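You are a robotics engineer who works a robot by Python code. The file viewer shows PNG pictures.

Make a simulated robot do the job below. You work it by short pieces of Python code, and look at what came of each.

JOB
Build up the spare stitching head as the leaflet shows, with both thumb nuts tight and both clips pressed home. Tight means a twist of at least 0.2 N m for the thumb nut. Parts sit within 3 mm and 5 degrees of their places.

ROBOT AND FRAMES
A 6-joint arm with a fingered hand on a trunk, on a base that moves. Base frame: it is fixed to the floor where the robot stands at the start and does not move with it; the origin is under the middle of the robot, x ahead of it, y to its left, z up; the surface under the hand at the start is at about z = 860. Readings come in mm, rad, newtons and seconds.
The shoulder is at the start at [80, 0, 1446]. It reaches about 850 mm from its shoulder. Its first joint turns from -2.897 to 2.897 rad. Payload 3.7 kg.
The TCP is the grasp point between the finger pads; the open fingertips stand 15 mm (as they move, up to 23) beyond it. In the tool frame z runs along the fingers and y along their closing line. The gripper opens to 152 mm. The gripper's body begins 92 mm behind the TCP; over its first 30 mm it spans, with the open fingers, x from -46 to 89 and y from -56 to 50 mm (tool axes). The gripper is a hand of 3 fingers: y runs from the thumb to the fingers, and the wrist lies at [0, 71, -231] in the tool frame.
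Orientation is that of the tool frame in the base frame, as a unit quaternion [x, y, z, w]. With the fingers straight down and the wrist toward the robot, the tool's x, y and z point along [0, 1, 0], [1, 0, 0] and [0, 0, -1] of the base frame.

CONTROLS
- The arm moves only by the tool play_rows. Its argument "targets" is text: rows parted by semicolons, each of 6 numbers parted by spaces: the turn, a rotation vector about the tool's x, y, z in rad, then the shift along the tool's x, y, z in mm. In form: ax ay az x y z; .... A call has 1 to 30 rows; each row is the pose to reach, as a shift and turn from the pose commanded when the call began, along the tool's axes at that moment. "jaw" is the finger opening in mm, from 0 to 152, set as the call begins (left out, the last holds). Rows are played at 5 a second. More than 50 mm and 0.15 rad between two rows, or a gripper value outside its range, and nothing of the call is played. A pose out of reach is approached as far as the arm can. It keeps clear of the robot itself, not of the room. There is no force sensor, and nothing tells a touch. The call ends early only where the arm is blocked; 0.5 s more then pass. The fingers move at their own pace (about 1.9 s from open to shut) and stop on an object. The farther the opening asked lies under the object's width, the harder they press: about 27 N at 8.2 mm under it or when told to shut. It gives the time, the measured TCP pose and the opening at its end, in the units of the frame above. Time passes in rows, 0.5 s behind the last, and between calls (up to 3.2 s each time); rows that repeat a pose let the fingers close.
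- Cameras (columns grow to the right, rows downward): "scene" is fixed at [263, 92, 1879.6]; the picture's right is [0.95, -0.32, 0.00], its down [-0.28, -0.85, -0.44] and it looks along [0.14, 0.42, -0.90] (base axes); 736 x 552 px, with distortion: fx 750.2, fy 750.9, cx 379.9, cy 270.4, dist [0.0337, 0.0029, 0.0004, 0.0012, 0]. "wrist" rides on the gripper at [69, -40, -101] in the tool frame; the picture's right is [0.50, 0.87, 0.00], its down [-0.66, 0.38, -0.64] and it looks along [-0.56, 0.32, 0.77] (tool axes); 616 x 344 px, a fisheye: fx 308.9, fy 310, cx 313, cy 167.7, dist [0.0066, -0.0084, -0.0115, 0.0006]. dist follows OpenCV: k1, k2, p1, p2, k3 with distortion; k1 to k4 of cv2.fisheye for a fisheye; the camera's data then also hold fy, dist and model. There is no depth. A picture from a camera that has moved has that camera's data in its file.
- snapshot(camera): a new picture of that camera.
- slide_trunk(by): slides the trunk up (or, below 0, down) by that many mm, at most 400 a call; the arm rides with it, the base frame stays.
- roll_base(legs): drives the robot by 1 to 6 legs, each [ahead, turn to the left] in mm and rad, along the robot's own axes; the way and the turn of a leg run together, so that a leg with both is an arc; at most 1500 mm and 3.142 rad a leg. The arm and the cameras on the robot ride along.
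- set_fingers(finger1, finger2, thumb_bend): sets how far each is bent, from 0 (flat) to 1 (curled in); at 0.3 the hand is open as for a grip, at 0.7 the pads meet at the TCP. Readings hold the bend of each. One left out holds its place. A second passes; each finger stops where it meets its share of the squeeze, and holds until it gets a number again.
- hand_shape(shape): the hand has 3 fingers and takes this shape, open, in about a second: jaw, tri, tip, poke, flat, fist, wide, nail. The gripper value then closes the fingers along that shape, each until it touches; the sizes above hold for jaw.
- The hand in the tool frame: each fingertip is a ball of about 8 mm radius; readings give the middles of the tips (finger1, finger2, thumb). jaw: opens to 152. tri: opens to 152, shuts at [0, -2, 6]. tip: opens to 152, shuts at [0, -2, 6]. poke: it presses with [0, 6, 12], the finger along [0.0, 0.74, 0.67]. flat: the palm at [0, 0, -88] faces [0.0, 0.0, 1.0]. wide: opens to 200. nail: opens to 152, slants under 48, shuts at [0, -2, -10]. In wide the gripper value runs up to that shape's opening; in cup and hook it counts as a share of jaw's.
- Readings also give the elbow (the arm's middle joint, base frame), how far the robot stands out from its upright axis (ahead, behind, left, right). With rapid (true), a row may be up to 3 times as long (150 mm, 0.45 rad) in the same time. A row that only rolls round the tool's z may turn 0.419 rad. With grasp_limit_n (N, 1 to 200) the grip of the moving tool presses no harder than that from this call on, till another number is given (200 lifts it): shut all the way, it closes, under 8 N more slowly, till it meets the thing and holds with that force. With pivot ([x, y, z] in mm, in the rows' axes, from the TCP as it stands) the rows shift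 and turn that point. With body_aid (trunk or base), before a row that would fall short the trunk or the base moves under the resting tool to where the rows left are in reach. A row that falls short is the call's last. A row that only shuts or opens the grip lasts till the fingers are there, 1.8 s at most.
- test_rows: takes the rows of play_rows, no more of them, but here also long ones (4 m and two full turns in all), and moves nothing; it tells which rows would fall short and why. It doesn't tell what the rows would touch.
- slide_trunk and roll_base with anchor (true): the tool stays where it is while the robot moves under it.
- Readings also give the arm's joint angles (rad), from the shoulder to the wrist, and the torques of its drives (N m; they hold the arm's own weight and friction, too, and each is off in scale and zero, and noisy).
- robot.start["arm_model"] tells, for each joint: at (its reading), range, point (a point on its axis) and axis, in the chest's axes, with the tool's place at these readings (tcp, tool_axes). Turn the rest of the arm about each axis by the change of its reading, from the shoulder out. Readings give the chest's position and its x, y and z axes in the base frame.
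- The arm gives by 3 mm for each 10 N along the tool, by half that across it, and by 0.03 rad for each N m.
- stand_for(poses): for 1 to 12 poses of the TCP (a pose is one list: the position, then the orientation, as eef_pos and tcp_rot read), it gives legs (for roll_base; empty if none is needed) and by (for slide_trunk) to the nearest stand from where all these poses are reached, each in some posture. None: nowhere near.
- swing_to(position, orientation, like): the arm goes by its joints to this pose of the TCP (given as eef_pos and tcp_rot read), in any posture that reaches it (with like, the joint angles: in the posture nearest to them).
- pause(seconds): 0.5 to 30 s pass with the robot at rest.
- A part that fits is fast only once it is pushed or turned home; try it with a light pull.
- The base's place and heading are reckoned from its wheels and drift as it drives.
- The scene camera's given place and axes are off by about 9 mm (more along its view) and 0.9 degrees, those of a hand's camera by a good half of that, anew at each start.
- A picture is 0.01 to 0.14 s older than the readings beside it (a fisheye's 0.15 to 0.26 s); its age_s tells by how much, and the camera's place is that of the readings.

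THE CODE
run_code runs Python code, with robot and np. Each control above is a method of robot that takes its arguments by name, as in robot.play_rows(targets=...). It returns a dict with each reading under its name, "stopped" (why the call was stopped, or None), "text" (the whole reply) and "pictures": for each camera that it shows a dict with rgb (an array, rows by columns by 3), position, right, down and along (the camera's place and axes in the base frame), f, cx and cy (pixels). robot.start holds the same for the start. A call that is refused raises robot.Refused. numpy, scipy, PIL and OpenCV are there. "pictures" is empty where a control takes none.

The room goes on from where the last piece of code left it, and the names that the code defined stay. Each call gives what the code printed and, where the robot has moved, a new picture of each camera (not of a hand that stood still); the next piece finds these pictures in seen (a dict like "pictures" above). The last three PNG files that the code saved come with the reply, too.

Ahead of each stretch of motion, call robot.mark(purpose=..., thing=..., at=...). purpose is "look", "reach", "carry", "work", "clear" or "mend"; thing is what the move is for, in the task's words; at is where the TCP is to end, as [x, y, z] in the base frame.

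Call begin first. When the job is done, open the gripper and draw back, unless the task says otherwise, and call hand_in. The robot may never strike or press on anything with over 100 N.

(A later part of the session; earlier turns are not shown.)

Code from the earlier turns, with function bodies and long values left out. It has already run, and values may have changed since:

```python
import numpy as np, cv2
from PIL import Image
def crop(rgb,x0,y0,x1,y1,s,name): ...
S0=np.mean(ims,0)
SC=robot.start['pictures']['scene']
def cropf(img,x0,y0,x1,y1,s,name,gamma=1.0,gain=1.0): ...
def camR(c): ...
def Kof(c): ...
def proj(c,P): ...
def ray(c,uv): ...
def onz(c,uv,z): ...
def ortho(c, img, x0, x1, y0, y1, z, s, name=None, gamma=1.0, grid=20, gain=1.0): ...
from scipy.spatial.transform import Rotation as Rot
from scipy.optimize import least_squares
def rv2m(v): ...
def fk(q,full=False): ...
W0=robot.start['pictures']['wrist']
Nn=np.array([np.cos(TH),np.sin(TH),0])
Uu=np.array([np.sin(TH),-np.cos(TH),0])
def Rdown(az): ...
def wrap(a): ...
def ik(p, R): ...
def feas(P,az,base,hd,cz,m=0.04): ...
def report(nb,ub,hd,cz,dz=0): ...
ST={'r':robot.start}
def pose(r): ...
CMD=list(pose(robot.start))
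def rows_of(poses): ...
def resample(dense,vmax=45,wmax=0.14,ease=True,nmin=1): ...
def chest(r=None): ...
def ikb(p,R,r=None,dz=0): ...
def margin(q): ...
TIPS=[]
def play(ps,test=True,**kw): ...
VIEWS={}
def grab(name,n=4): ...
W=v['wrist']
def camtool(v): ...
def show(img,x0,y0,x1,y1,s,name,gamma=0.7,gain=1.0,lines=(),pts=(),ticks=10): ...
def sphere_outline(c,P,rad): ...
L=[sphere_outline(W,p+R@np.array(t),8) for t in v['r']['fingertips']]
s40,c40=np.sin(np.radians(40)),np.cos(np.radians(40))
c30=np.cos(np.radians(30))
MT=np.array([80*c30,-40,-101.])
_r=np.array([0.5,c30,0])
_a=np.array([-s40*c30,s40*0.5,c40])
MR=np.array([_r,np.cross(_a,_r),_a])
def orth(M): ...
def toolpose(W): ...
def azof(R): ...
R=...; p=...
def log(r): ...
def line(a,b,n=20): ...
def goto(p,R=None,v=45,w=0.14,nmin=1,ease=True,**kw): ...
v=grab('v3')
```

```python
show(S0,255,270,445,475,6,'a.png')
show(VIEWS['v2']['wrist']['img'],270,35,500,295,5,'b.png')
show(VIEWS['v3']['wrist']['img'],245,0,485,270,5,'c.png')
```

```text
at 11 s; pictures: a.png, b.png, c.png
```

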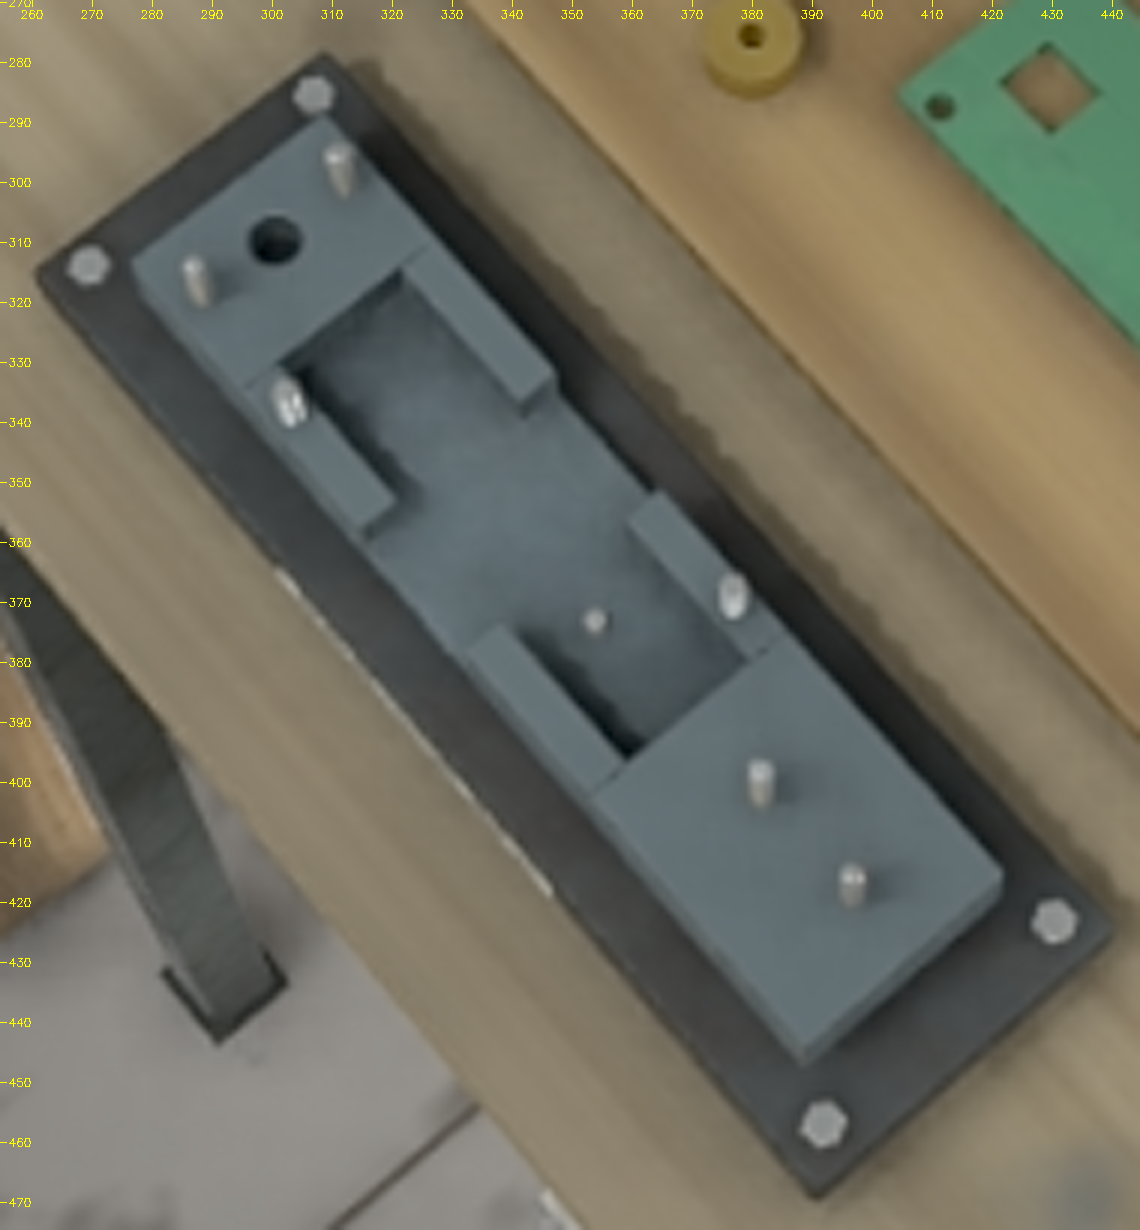

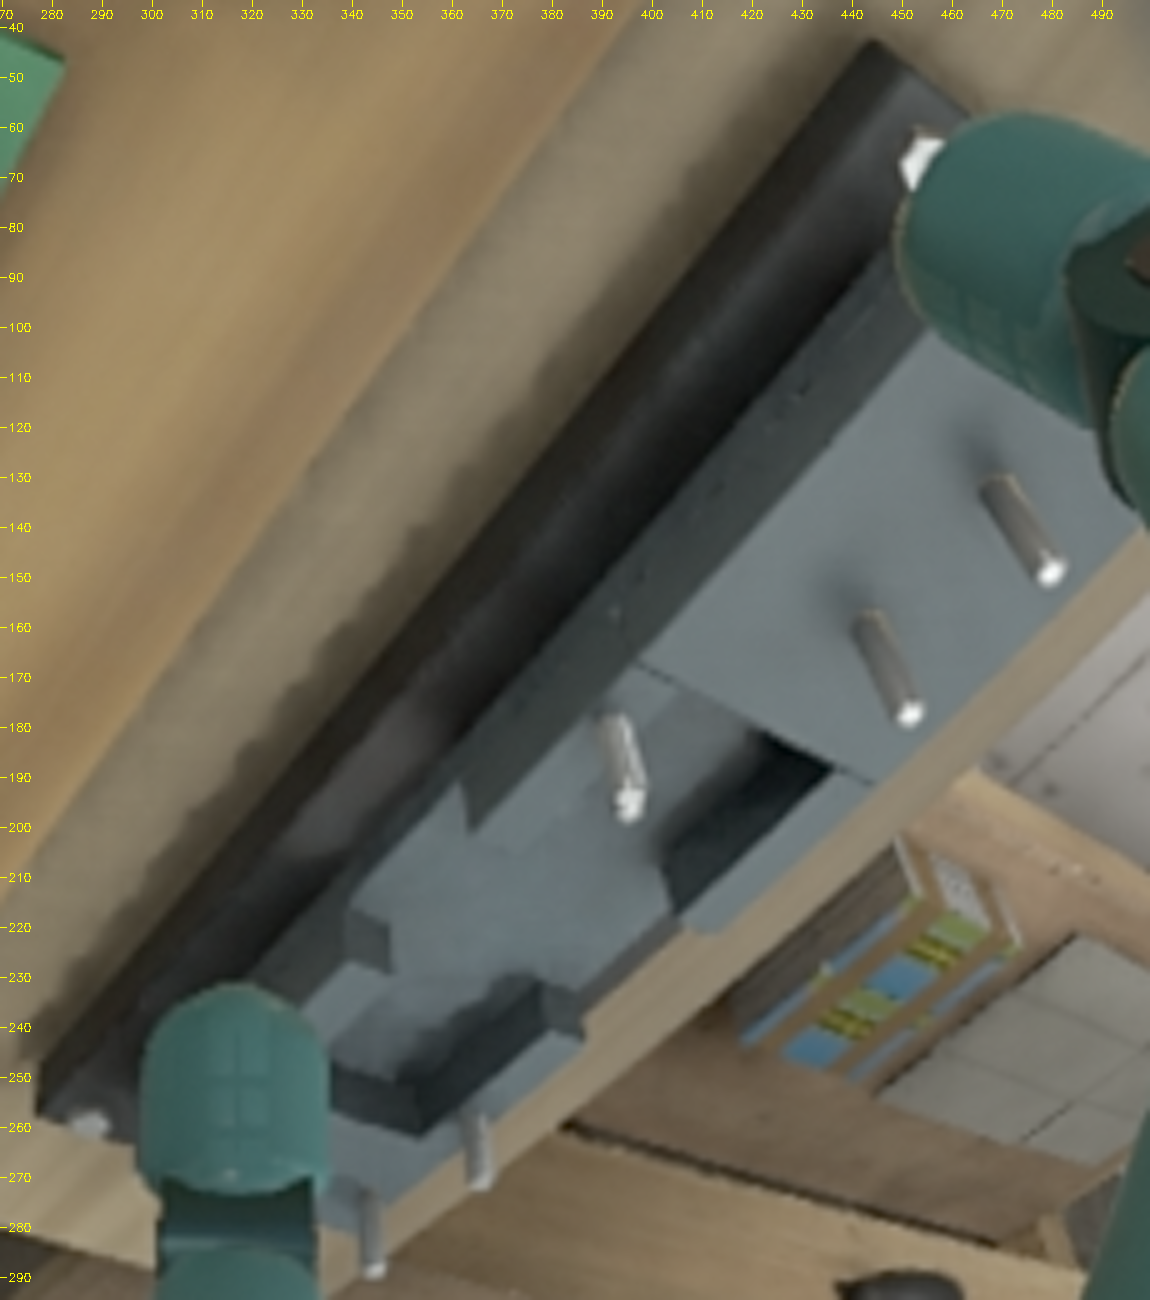

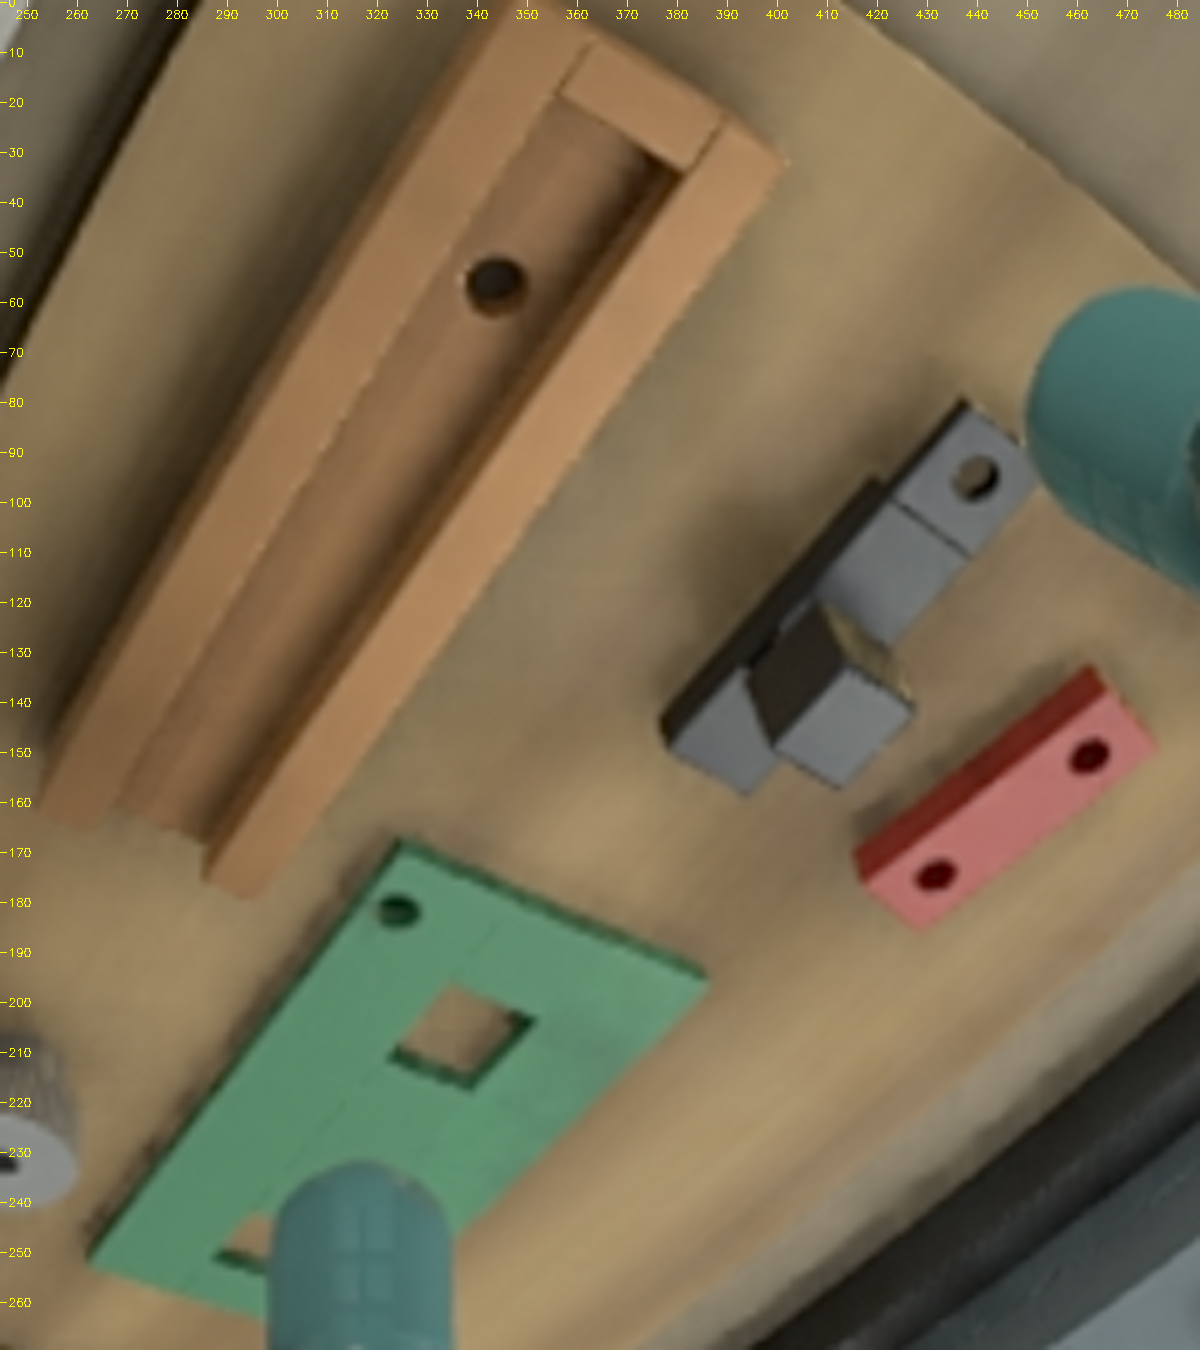

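```python
show(S0,320,195,510,355,7,'a.png')
show(VIEWS['v2']['wrist']['img'],105,0,365,270,5,'b.png')
show(VIEWS['v3']['wrist']['img'],160,190,330,330,8,'c.png')
```

```text
at 11 s; pictures: a.png, b.png, c.png
```

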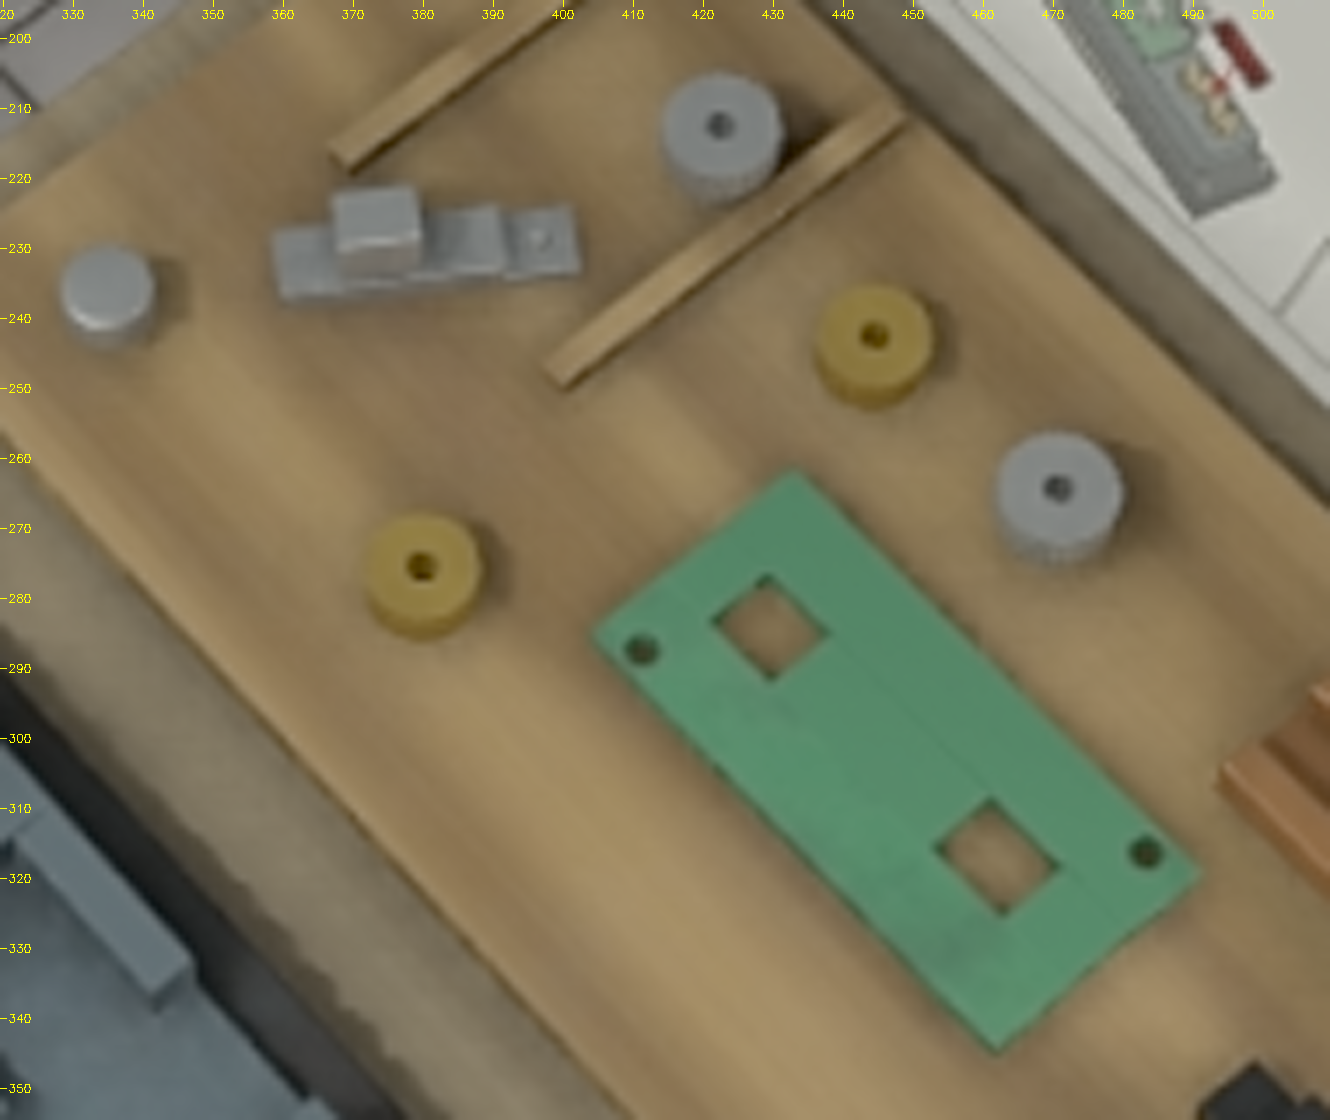

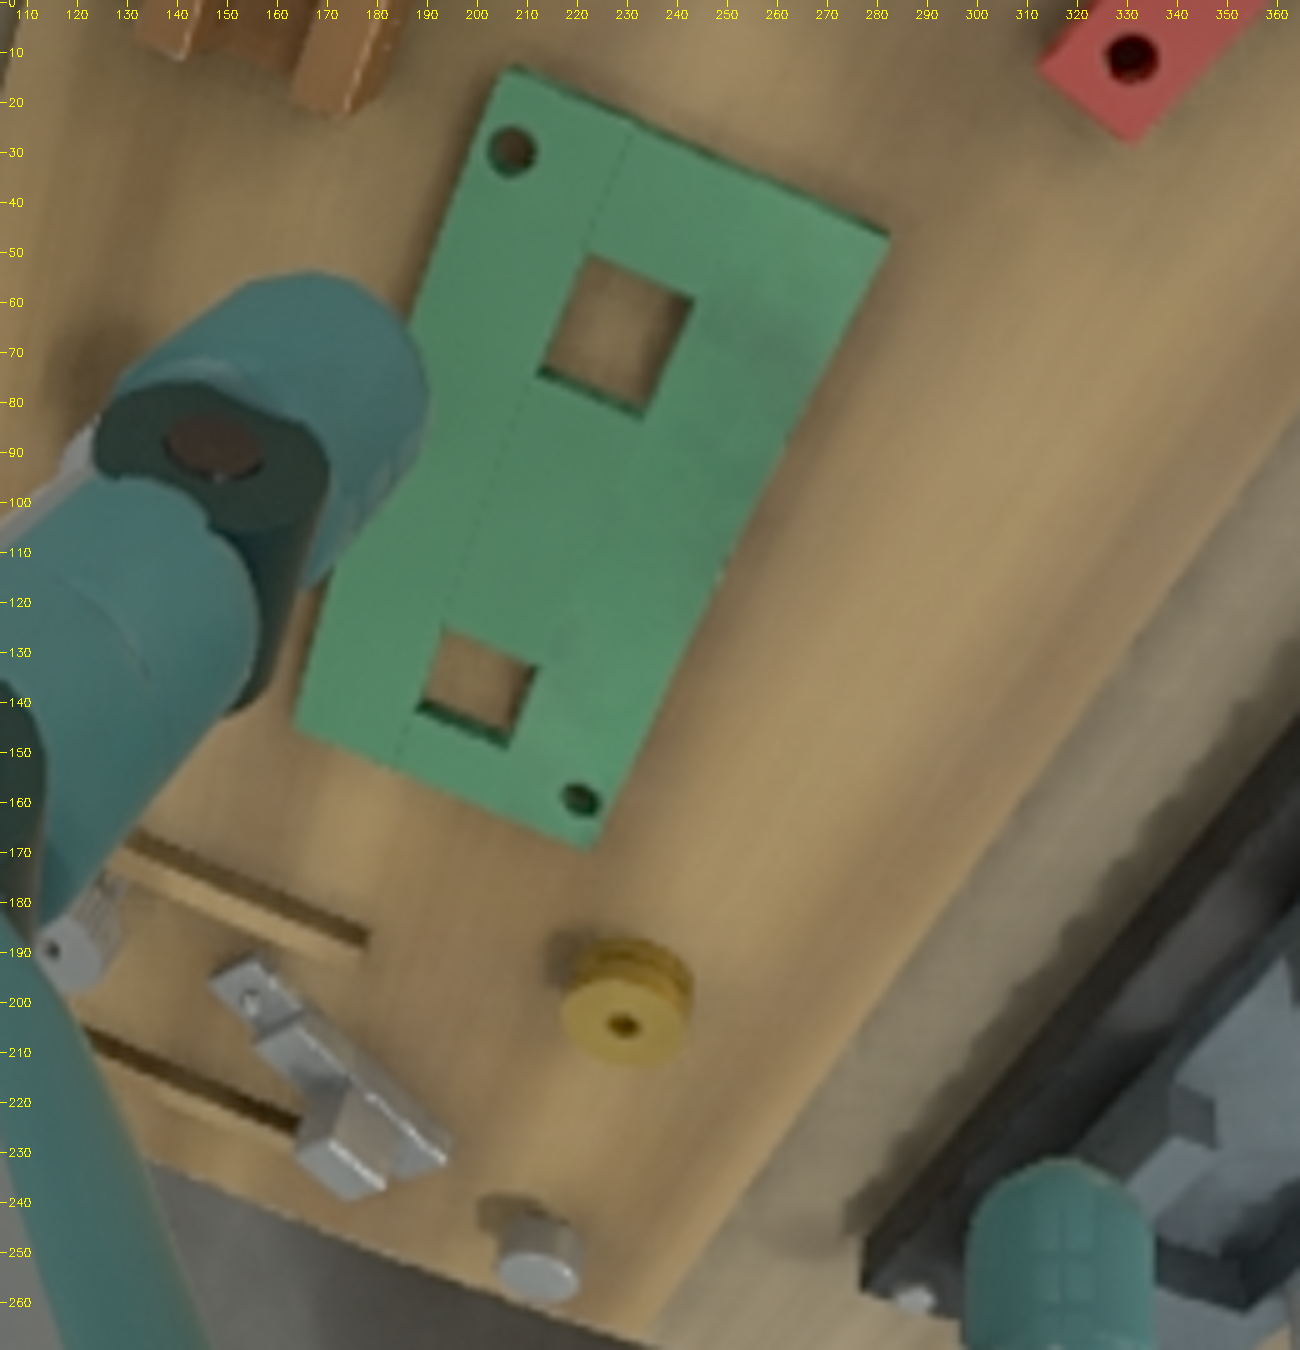

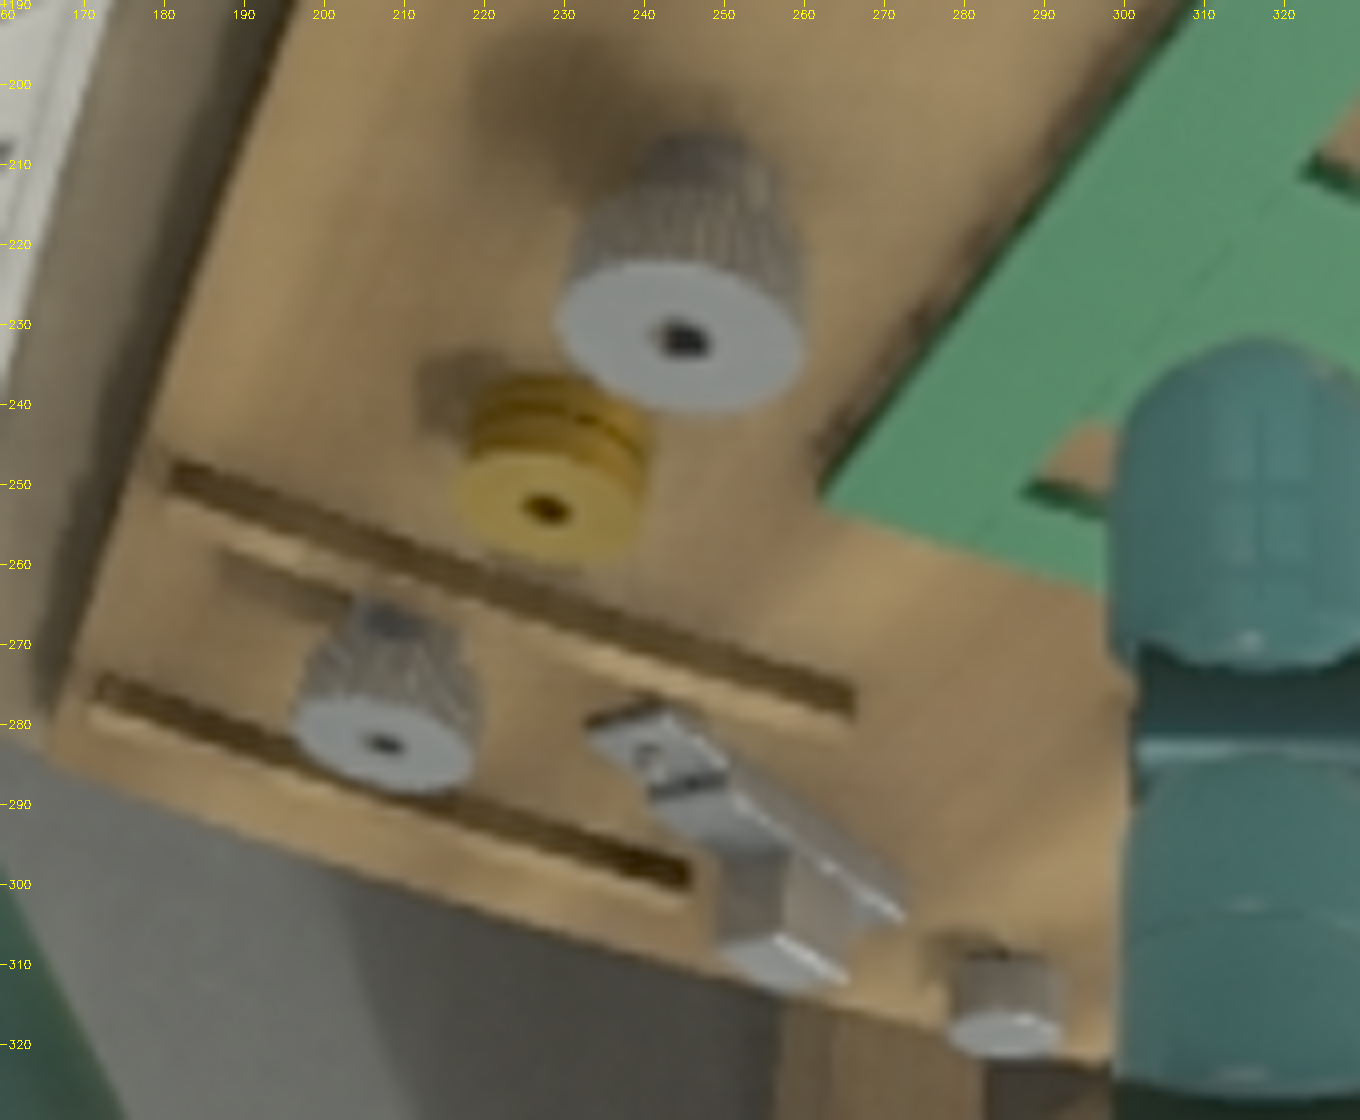

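```python
show(S0,455,280,600,450,8,'a.png')
show(VIEWS['v1']['wrist']['img'],45,0,205,210,6,'b.png')
show(VIEWS['v3']['wrist']['img'],330,170,530,344,6,'c.png')
```

```text
at 11 s; pictures: a.png, b.png, c.png
```

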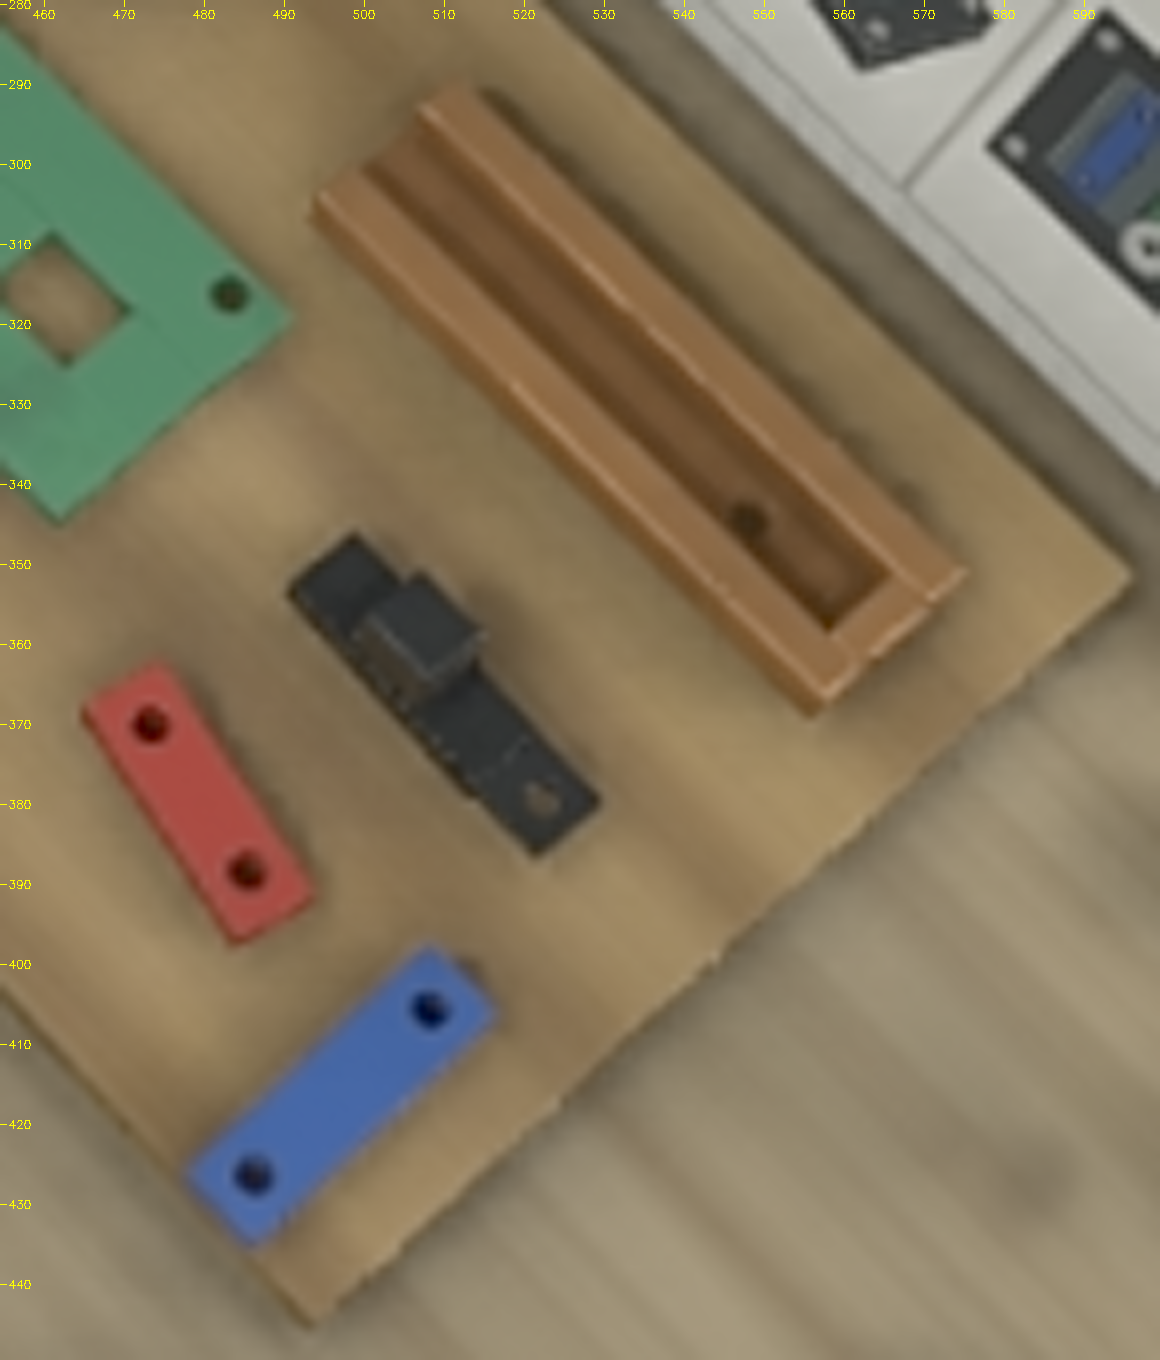

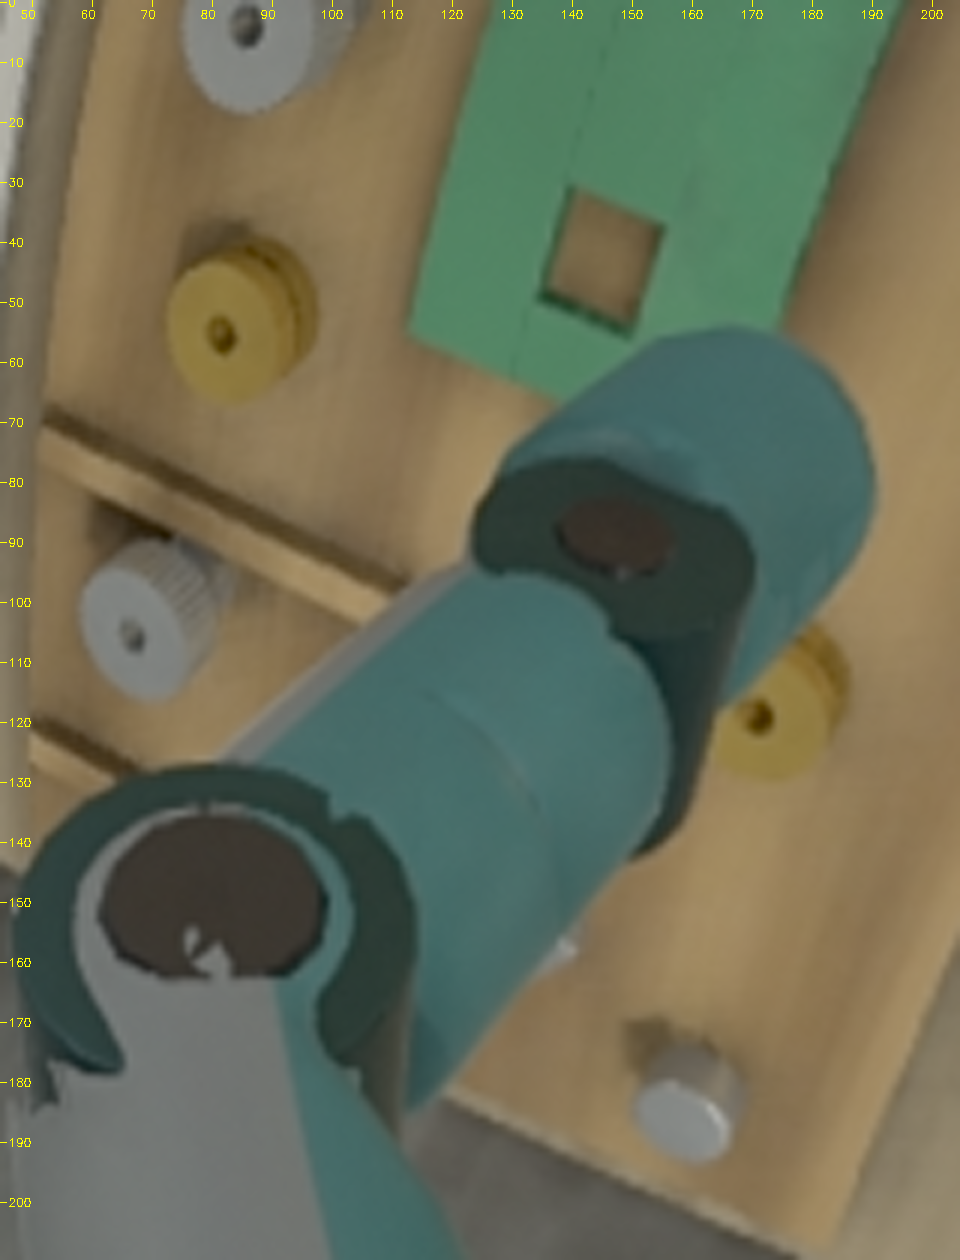

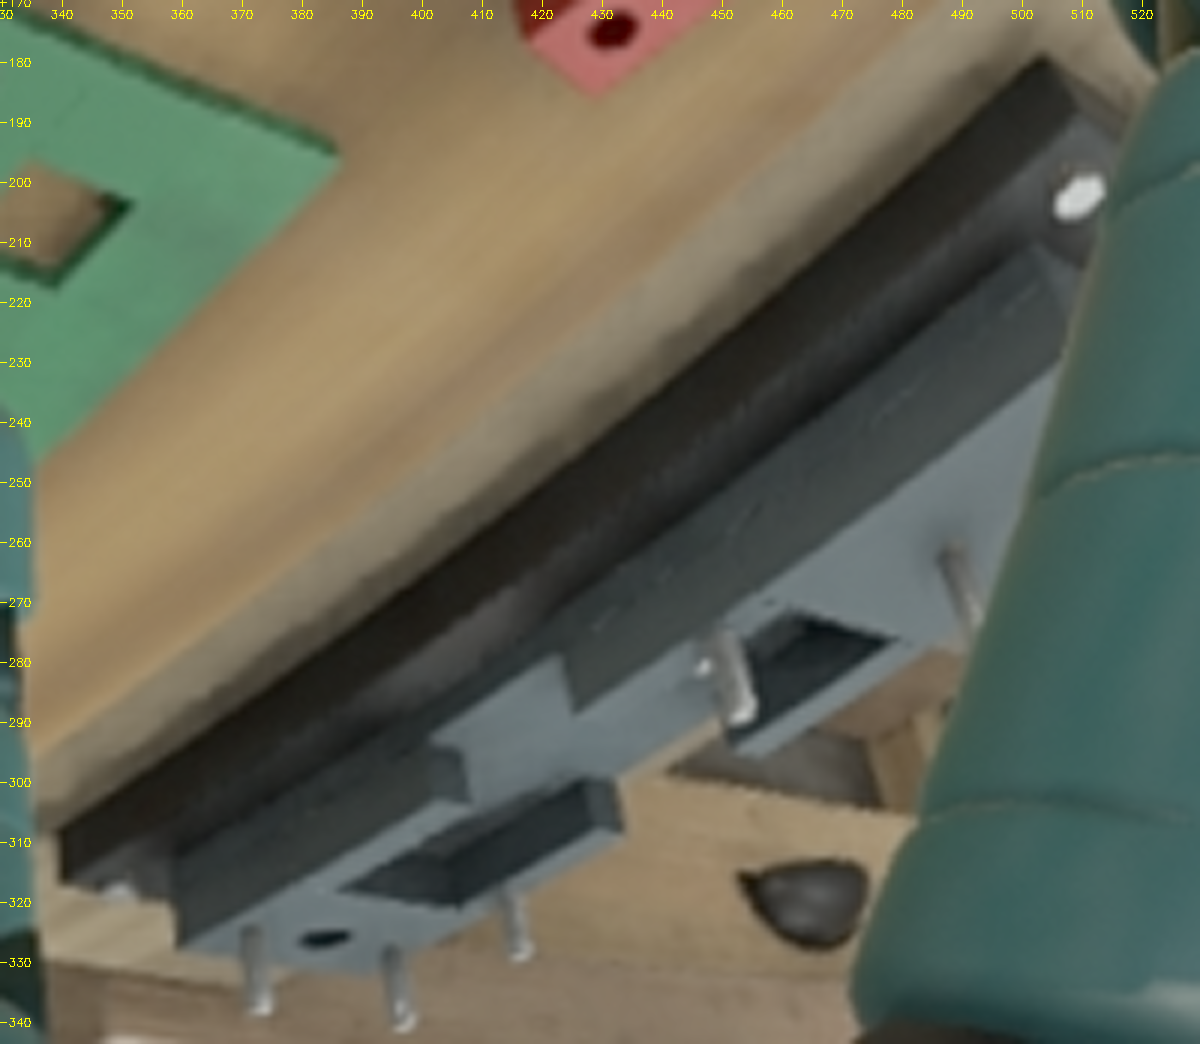

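```python
OBS=[]
def add(view,x0,y0,s,**pts):
    for k,(X,Y) in pts.items(): OBS.append((view,k,np.array([(X+0.5)/s-0.5+x0,(Y+0.5)/s-0.5+y0])))
add('S',255,270,6,boltLF=(314,94),boltLN=(89,266),boltRF=(1054,921),boltRN=(823,1124),holeL=(275,241),topLF=(322,117),topLN=(131,262),topRF=(1004,875),topRN=(803,1048),pkLF=(401,267),pkLN=(274,365),pkRF=(748,660),pkRN=(622,766),wLFo=(554,372),wLFi=(524,399),wLNi=(396,497),wLNo=(362,525),wRFo=(660,489),wRFi=(627,515),wRNi=(503,623),wRNo=(468,651),pinLF=(339,153),pinLN=(193,267),studL=(286,388),studR=(733,585),pinR1=(761,769),pinR2=(852,875),peg=(595,619))
add('v1',215,0,5,boltRN=(1220,72),boltLF=(100,971),holeL=(297,1008),topRN=(1197,139),topLF=(133,1000),pkRN=(848,466),pkRF=(650,342),pkLF=(272,895),pkLN=(440,967),wRFo=(443,531),wRFi=(496,559),wRNi=(692,666),wRNo=(736,695),wLFo=(329,702),wLFi=(379,727),wLNi=(565,816),wLNo=(608,841),pinR2=(1027,154),pinR1=(888,328),studR=(585,436),peg=(630,534),studL=(493,1000),pinLF=(192,1040),pinLN=(387,1117))
add('v2',270,35,5,boltLF=(88,1124),pkRN=(835,768),pkLN=(422,1137),wRNi=(677,917),wRNo=(712,935),wLNi=(549,1029),wLNo=(584,1043),wLFo=(354,962),wLFi=(390,976),wRFo=(471,833),pinR2=(1050,572),pinR1=(909,714),studR=(629,810),studL=(482,1183),pinLN=(375,1270))
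add('v3',330,170,6,boltRF=(1079,196),boltLF=(119,891),holeL=(324,938),topLF=(178,948),pkLF=(337,889),pkLN=(460,909),pkRN=(896,639),wRFo=(573,713),wLFo=(437,797),wLFi=(469,803),wLNo=(623,832),wLNi=(592,826),studR=(741,715),studL=(520,953),pinLF=(260,1008),pinLN=(403,1024))
add('S',320,195,7,cvLN=(590,636),cvLF=(795,466),cvRF=(1203,876),cvRN=(997,1053),cvhL=(642,650),cvhR=(1146,853),wlLN=(711,620),wlLF=(768,573),wlRF=(830,632),wlRN=(772,682),wrLN=(933,848),wrLF=(991,798),wrRF=(1062,866),wrRN=(1003,916),nutA=(1059,489),nutB=(720,126),rolA=(874,335),rolB=(422,567),plug=(107,287))
add('v2',105,0,5,cvRF=(507,70),cvRN=(890,238),cvLF=(293,727),cvLN=(593,852),cvhR=(512,151),cvhL=(581,800),wrRF=(590,253),wrRN=(696,299),wrLF=(536,374),wrLN=(643,421),wlRF=(444,626),wlRN=(540,666),wlLF=(414,709),wlLN=(508,750),rolB=(624,1025),nutB=(52,950),plug=(537,1277),redhL=(1131,58),redLF=(1038,68),redLN=(1132,145),chLFi=(181,58),chLFo=(138,40),chLNi=(291,101),chLNo=(343,118))
add('v3',245,0,5,cvRF=(402,849),cvRN=(708,984),cvLF=(88,1265),cvhR=(398,911),wrRF=(455,984),wrRN=(538,1020),wrLF=(386,1059),wrLN=(470,1091),wlLF=(212,1258),chhole=(496,287),chRN=(785,161),chiRN=(687,172),chiRF=(557,92),chLNo=(253,902),chLNi=(202,878),chLFo=(40,812),chLFi=(92,831),bshole=(975,478),redhL=(936,875),redhR=(1089,756),redLF=(862,881),redLN=(920,932),redRF=(1108,691),redRN=(1158,745),blRF=(848,664),blRN=(915,708),blLF=(774,748),blLN=(839,790),bsLF=(669,748),bsLN=(746,796),bsRF=(968,406))
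add('v3',160,190,8,nutA=(680,340),rolA=(546,509),nutB=(383,743),plug=(1004,1035))
add('v1',45,0,6,nutA=(245,25),rolA=(221,335),nutB=(132,636),rolB=(758,717),plug=(683,1122),cvLF=(408,335),wlRF=(571,184),wlRN=(667,226),wlLF=(537,298),wlLN=(632,340))
add('S',455,280,8,chLFo=(458,83),chLFi=(418,110),chLNi=(357,165),chLNo=(317,197),chRF=(968,571),chRN=(826,697),chiRF=(893,568),chiRN=(829,633),chhole=(748,524),bshole=(541,797),bsLF=(355,533),bsLN=(290,589),bsRF=(602,800),bsRN=(538,858),blLF=(420,572),blLN=(368,620),blRF=(484,632),blRN=(431,680),redhL=(150,724),redhR=(246,871),redLF=(162,657),redLN=(85,704),redRF=(316,897),redRN=(237,945),bluhF=(430,1010),bluhN=(253,1175))
from collections import Counter
cnt=Counter(k for _,k,_ in OBS); names=[k for k in cnt if cnt[k]>1]
def mkcam(base,pos,Rm):
    c={k:base[k] for k in ('f','fy','cx','cy','dist','model')}; c['position']=pos; c['right'],c['down'],c['along']=Rm; return c
def meanpose(v):
    p1,R1=toolpose(v['wrist']); p2,R2=pose(v['r']); p3,R3=v['cmd']
    return (p1+p2)/2,Rot.from_matrix([R1,R2]).mean().as_matrix()
def wcam(p,R,m):
    return mkcam(W0,p+R@(MT+m[:3]),(rv2m(m[3:6])@MR)@R.T)
def scam(s): return mkcam(SC,SC['position']+s[:3],rv2m(s[3:6])@orth(camR(SC)))
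vs=['v1','v2','v3']; TP={k:meanpose(VIEWS[k]) for k in vs}
groups=[['holeL','topLF','topRN','pkLF','pkLN','pkRF','pkRN','wLFo','wLFi','wLNi','wLNo','wRFo','wRFi','wRNi','wRNo'],[k for k in names if k[:2] in('cv','wl','wr')],['nutA','nutB'],['rolA','rolB']]
P0=np.array([onz(SC,[o[2] for o in OBS if o[0]=='S' and o[1]==k][0],880)[0] for k in names])
def unpack(x):
    cams={'S':scam(x[:6])}
    for i,k in enumerate(vs):
        d=x[12+6*i:18+6*i]; cams[k]=wcam(TP[k][0]+d[:3],rv2m(d[3:])@TP[k][1],x[6:12])
    return cams,dict(zip(names,x[12+6*len(vs):].reshape(-1,3)))
def res(x):
    cams,P=unpack(x); r=[]
    for vw in cams:
        o=[(P[k],uv) for w,k,uv in OBS if w==vw and k in P]
        r.append((proj(cams[vw],np.array([a for a,b in o]))-np.array([b for a,b in o])).ravel()/0.4)
    r+= [x[:3]/12,x[3:6]/0.015,x[6:9]/0.1,x[9:12]/0.01]
    for i in range(len(vs)): r+=[x[12+6*i:15+6*i]/0.7,x[15+6*i:18+6*i]/0.0015]
    for g in groups:
        z=np.array([P[k][2] for k in g]); r.append((z-z.mean())/0.1)
    return np.concatenate(r)
sol=least_squares(res,np.r_[np.zeros(12+6*len(vs)),P0.ravel()],loss='soft_l1',x_scale='jac')
cams,P=unpack(sol.x); np.set_printoptions(suppress=True,linewidth=200)
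print('rms',np.sqrt(np.mean(sol.fun**2)),sol.x[:30].round(4).reshape(-1,6))
for k in names: print(k,P[k].round(1),'n,u',(P[k]@Nn).round(1),(P[k]@Uu).round(1),[round(float(np.linalg.norm(proj(cams[w],P[k])-uv)),1) for w,kk,uv in OBS if kk==k])
```

```text
rms 0.612089812246384 [[-1.0722  8.9142 -1.4286  0.0169  0.0138  0.0189]
 [ 0.0008 -0.0001 -0.0001  0.002  -0.0099  0.0124]
 [ 0.2131  0.7342 -0.022   0.0001 -0.0005  0.0002]
 [-0.5485 -0.3086 -0.2536 -0.      0.0008  0.0003]
 [ 0.2453 -0.2659  0.2866 -0.0001 -0.0001 -0.0002]]
boltLF [286.7 557.1 879.9] n,u 473.8 -410.0 [0.2, 0.3, 0.2, 0.5]
boltRF [393.  312.7 880.8] n,u 481.3 -143.6 [0.0, 0.0]
boltRN [330.4 285.4 880.2] n,u 413.0 -141.6 [0.0, 0.0]
holeL [267.6 515.  898.3] n,u 440.4 -378.1 [0.2, 0.2, 0.3]
topLF [287.3 542.  898.3] n,u 468.7 -395.7 [0.7, 0.6, 0.3]
topRN [330.2 298.8 898.3] n,u 417.8 -154.0 [0.3, 0.1]
pkLF [293.7 499.5 898.3] n,u 458.8 -353.9 [0.4, 0.2, 0.4]
pkLN [260.2 484.9 898.3] n,u 422.3 -352.8 [0.3, 0.3, 0.3, 0.7]
pkRF [344.7 385.3 898.3] n,u 463.6 -228.9 [0.6, 0.2]
pkRN [310.4 370.5 898.3] n,u 426.3 -228.0 [0.5, 0.2, 0.1, 0.2]
wLFo [321.1 463.6 898.3] n,u 470.8 -310.4 [0.3, 0.2, 0.9, 0.3]
wLFi [312.5 460.  898.3] n,u 461.6 -310.3 [0.3, 0.4, 0.3, 0.4]
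wLNi [278.1 444.9 898.3] n,u 424.0 -309.1 [0.5, 0.4, 0.2, 0.6]
wLNo [269.  441.4 898.3] n,u 414.2 -309.2 [0.2, 0.4, 0.2, 0.3]
wRFo [336.5 428.9 898.3] n,u 472.2 -272.5 [0.4, 0.2, 0.2, 0.2]
wRFi [327.5 425.1 898.3] n,u 462.4 -272.3 [0.5, 0.2]
wRNi [293.  409.7 898.3] n,u 424.6 -270.9 [0.5, 0.5, 0.2]
wRNo [283.7 406.4 898.3] n,u 414.8 -271.2 [0.7, 0.5, 0.2]
pinLF [287.1 522.9 918.2] n,u 461.4 -378.1 [0.3, 0.4, 0.2]
pinLN [248.3 506.  918.1] n,u 419.2 -376.9 [0.3, 0.4, 0.2, 0.3]
studL [260.9 472.  914.8] n,u 418.2 -340.6 [0.1, 0.1, 0.2, 0.4]
studR [344.5 398.1 915.4] n,u 468.1 -240.8 [0.4, 0.1, 2.3, 0.3]
pinR1 [337.7 354.5 919.8] n,u 445.5 -203.0 [0.1, 0.0, 0.1]
pinR2 [349.5 326.7 919.7] n,u 446.2 -172.8 [0.1, 0.0, 0.0]
peg [314.3 407.4 888.4] n,u 443.6 -260.8 [0.0, 0.0]
cvLN [422.  517.1 875.6] n,u 584.4 -322.4 [0.3, 0.2]
cvLF [475.1 541.  875.6] n,u 642.6 -324.8 [0.3, 0.2, 0.3, 0.2]
cvRF [524.8 429.2 875.5] n,u 647.0 -202.5 [0.3, 0.5, 0.5]
cvRN [472.4 405.7 875.6] n,u 589.6 -200.2 [0.4, 0.3, 0.5]
cvhL [431.3 510.3 875.6] n,u 590.5 -312.6 [0.1, 0.1]
cvhR [515.7 436.8 875.6] n,u 641.4 -212.9 [0.1, 0.1, 0.1]
wlLN [446.8 512.5 875.6] n,u 605.7 -308.9 [0.3, 0.1, 0.1]
wlLF [462.4 519.3 875.5] n,u 622.8 -309.4 [0.3, 0.6, 0.3, 0.3]
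wlRF [470.  502.3 875.5] n,u 623.4 -290.8 [0.3, 0.2, 0.4]
wlRN [454.5 495.3 875.6] n,u 606.5 -290.0 [0.3, 0.1, 0.1]
wrLN [474.2 451.1 875.6] n,u 608.2 -241.6 [0.2, 0.2, 0.2]
wrLF [489.7 457.9 875.6] n,u 625.1 -242.2 [0.2, 0.3, 0.2]
wrRF [497.6 438.8 875.6] n,u 625.4 -221.5 [0.5, 0.1, 0.4]
wrRN [482.7 432.3 875.6] n,u 609.1 -221.0 [0.3, 0.2, 0.5]
nutA [522.5 512.5 892.9] n,u 676.0 -280.6 [0.1, 0.1, 0.2]
nutB [482.7 615.1 892.9] n,u 677.3 -390.6 [0.1, 0.7, 0.4, 0.3]
rolA [500.2 562.5 882.6] n,u 673.9 -335.3 [0.1, 0.1, 0.1]
rolB [392.3 539.3 882.6] n,u 565.1 -354.1 [0.1, 0.2, 0.1]
plug [347.2 621.5 884.1] n,u 553.9 -447.1 [0.2, 0.1, 0.3, 0.1]
redhL [473.9 365.1 878.9] n,u 575.9 -162.0 [0.1, 0.0, 0.2]
redLF [479.8 375.4 878.5] n,u 585.2 -169.3 [0.2, 0.1, 0.6]
redLN [464.4 371.8 879.2] n,u 569.5 -171.8 [0.1, 0.1, 0.2]
chLFi [559.2 458.3 883.1] n,u 689.8 -216.6 [0.8, 0.3, 0.5]
chLFo [566.5 461.  883.9] n,u 697.6 -216.4 [0.2, 0.1, 0.5]
chLNi [543.1 451.6 882.8] n,u 672.3 -216.4 [0.2, 0.0, 0.8]
chLNo [535.6 447.8 883.3] n,u 664.0 -215.8 [0.3, 0.6, 0.4]
chhole [587.5 370.6 874.8] n,u 683.3 -124.8 [0.1, 0.5]
chRN [585.  334.9 883.9] n,u 667.7 -92.5 [0.1, 0.2]
chiRN [590.  344.8 884.4] n,u 676.1 -99.9 [0.0, 0.1]
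chiRF [605.3 351.6 884.3] n,u 692.8 -100.5 [0.2, 0.7]
bshole [533.4 333.2 878.8] n,u 619.2 -110.2 [0.1, 0.3]
redhR [480.5 335.8 878.8] n,u 571.1 -132.4 [0.1, 0.3]
redRF [490.1 328.9 878.7] n,u 577.5 -122.4 [0.2, 0.4]
redRN [474.6 325.  877.9] n,u 561.5 -124.5 [0.1, 0.2]
blRF [530.3 359.1 895.4] n,u 626.0 -135.4 [0.1, 0.3]
blRN [518.7 354.6 894.9] n,u 613.5 -135.5 [0.1, 0.1]
blLF [524.  372.8 894.8] n,u 625.2 -150.4 [0.1, 0.2]
blLN [512.5 368.6 894.7] n,u 613.0 -150.8 [0.2, 0.7]
bsLF [520.  387.5 878.7] n,u 627.0 -165.6 [0.0, 0.0]
bsLN [505.8 382.5 878.6] n,u 612.0 -166.2 [0.2, 0.8]
bsRF [543.1 329.7 878.8] n,u 626.9 -103.4 [0.1, 0.2]
at 11 s; pictures: none, as the robot has not moved
```

```python
from scipy.ndimage import map_coordinates, gaussian_filter
M=sol.x[6:12].copy(); SS=sol.x[:6].copy()
def teal(img):
    img=np.asarray(img,np.float32); return ((img[...,1]+img[...,2])/2-img[...,0])/(img.sum(-1)/3+10)
def tipedge(img,c0,a0,a1,r0=8,r1=34):
    T=gaussian_filter(teal(img),0.5); out=[]
    for a in np.radians(np.arange(a0,a1+1,6)):
        rr=np.arange(r0,r1,0.1); xy=np.array(c0)+rr[:,None]*[np.cos(a),np.sin(a)]
        t=map_coordinates(T,[xy[:,1],xy[:,0]],order=1); g=-np.gradient(gaussian_filter(t,5))
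        out.append(xy[np.argmax(g)])
    return np.array(out)
i0=VIEWS['v0']['wrist']['img']; i2=VIEWS['v2']['wrist']['img']
E={('a',0):tipedge(i2,(168,78),-120,30),('a',2):tipedge(i0,(472,81),-230,-70),('a',1):tipedge(i2,(317,251),-180,0),
   ('o',0):tipedge(W0['rgb'],(135,62),-120,30),('o',2):tipedge(W0['rgb'],(503,66),-230,-70),('o',1):tipedge(W0['rgb'],(317,265),-180,0)}
A=[show(i2,120,40,200,120,6,None,pts=[E['a',0]]),show(i0,440,40,520,120,6,None,pts=[E['a',2]]),show(i2,278,215,358,295,6,None,pts=[E['a',1]])]
B=[show(W0['rgb'],90,25,170,105,6,None,pts=[E['o',0]]),show(W0['rgb'],470,25,550,105,6,None,pts=[E['o',2]]),show(W0['rgb'],278,230,358,310,6,None,pts=[E['o',1]])]
Image.fromarray(np.vstack([np.hstack(A),np.hstack(B)])).save('a.png')
ct=wcam(np.zeros(3),np.eye(3),M)
print(proj(ct,np.array(VIEWS['v2']['r']['fingertips'])))
```

```text
[[457.74697425  85.76043981]
 [308.31861005 243.90233657]
 [165.64816832  81.20192824]]
at 11 s; pictures: a.png
```

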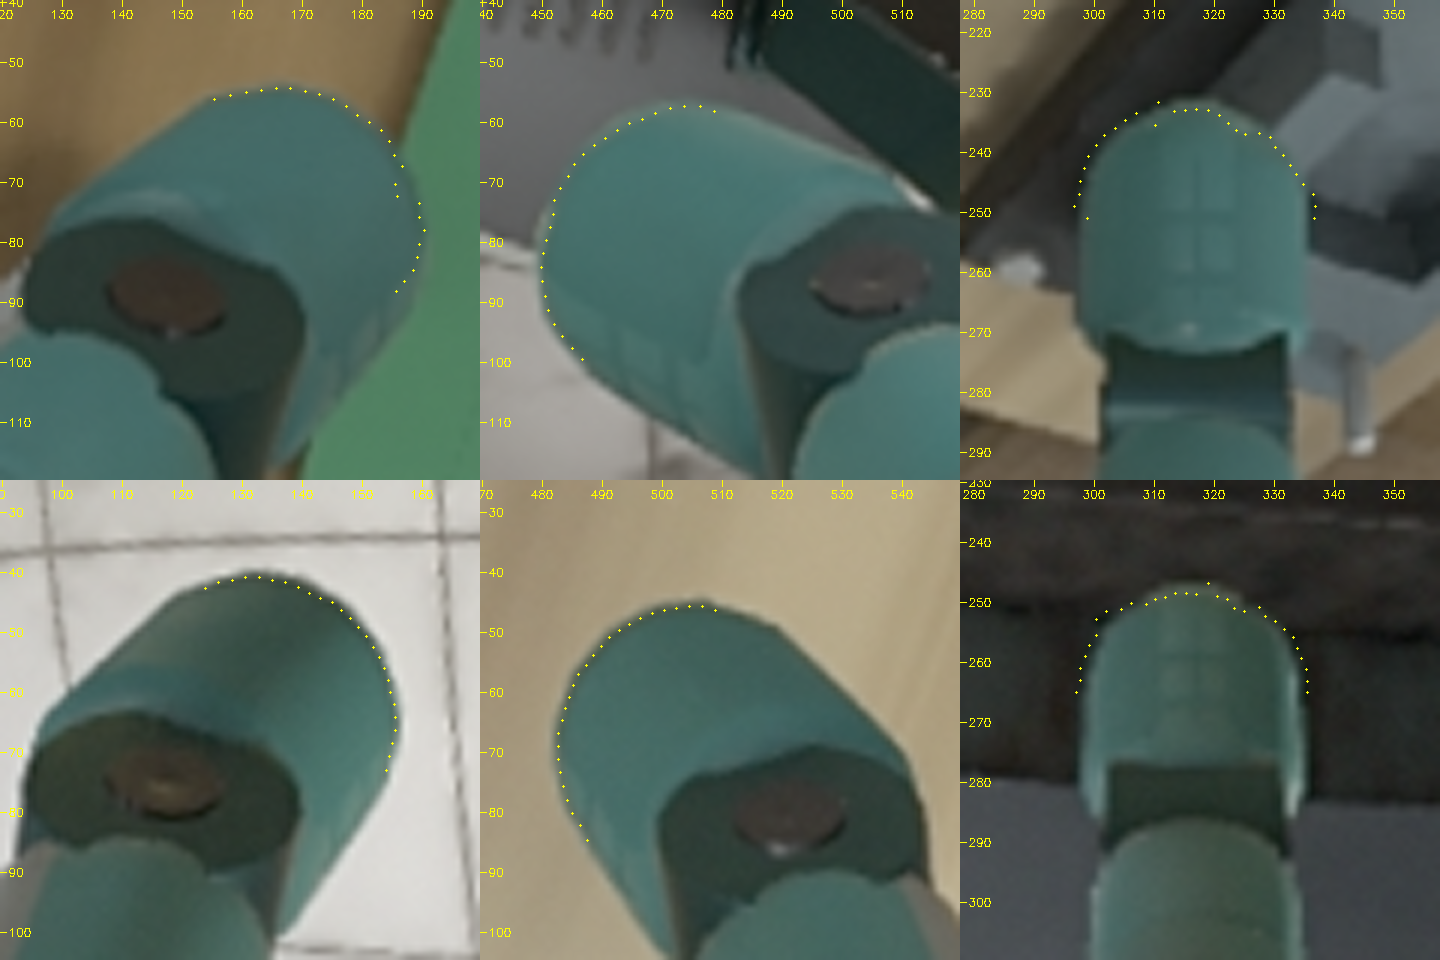

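```python
TT={'a':np.array(VIEWS['v2']['r']['fingertips']),'o':np.array(robot.start['fingertips'])}
fmap={0:2,2:0,1:1}; FA=np.radians([30,150,-90])
def ell_res(cam,uv,C,Ax):
    # signed px-like distance (mm) of rays from ellipsoid outline; Ax rows = scaled axes
    v=ray(cam,uv); Mi=np.linalg.inv(Ax.T); o=Mi@(cam['position']-C); d=v@Mi.T; d/=np.linalg.norm(d,axis=1,keepdims=True)
    return (np.linalg.norm(np.cross(d,o),axis=1)-1)*9
def fres(x,sph):
    cam=wcam(np.zeros(3),np.eye(3),np.r_[x[:3],M[3:]+x[7:10]]); r=[]
    a,b,c,dr=x[3:7]
    if sph: b=c=a
    for (o,i),uv in E.items():
        f=fmap[i]; er=np.array([np.cos(FA[f]),np.sin(FA[f]),0]); et=np.cross([0,0,1],er)
        rad=TT[o][f]@er
        C=er*(rad+dr); C[2]=14.3-c
        r.append(ell_res(cam,uv,C,np.array([er*a,et*b,[0,0,c]]))/0.3)
    r.append((x[3:7]-[9,10,9,1])/2); r.append(x[7:10]/0.001)
    return np.concatenate(r)
for sph in (1,0):
    s=least_squares(fres,[0,0,0,9,10,9,0,0,0,0],args=(sph,),loss='soft_l1'); print(s.x.round(3),np.sqrt(np.mean(s.fun**2)))
```

```text
[ 2.494 -6.13  -4.805 12.426 10.     9.     7.804  0.006  0.    -0.008] 1.5340386205084442
[ 2.116 -5.709 -7.072 15.67  20.07  52.695  6.056 -0.     0.    -0.005] 1.8792687950907374
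at 11 s; pictures: none, as the robot has not moved
```

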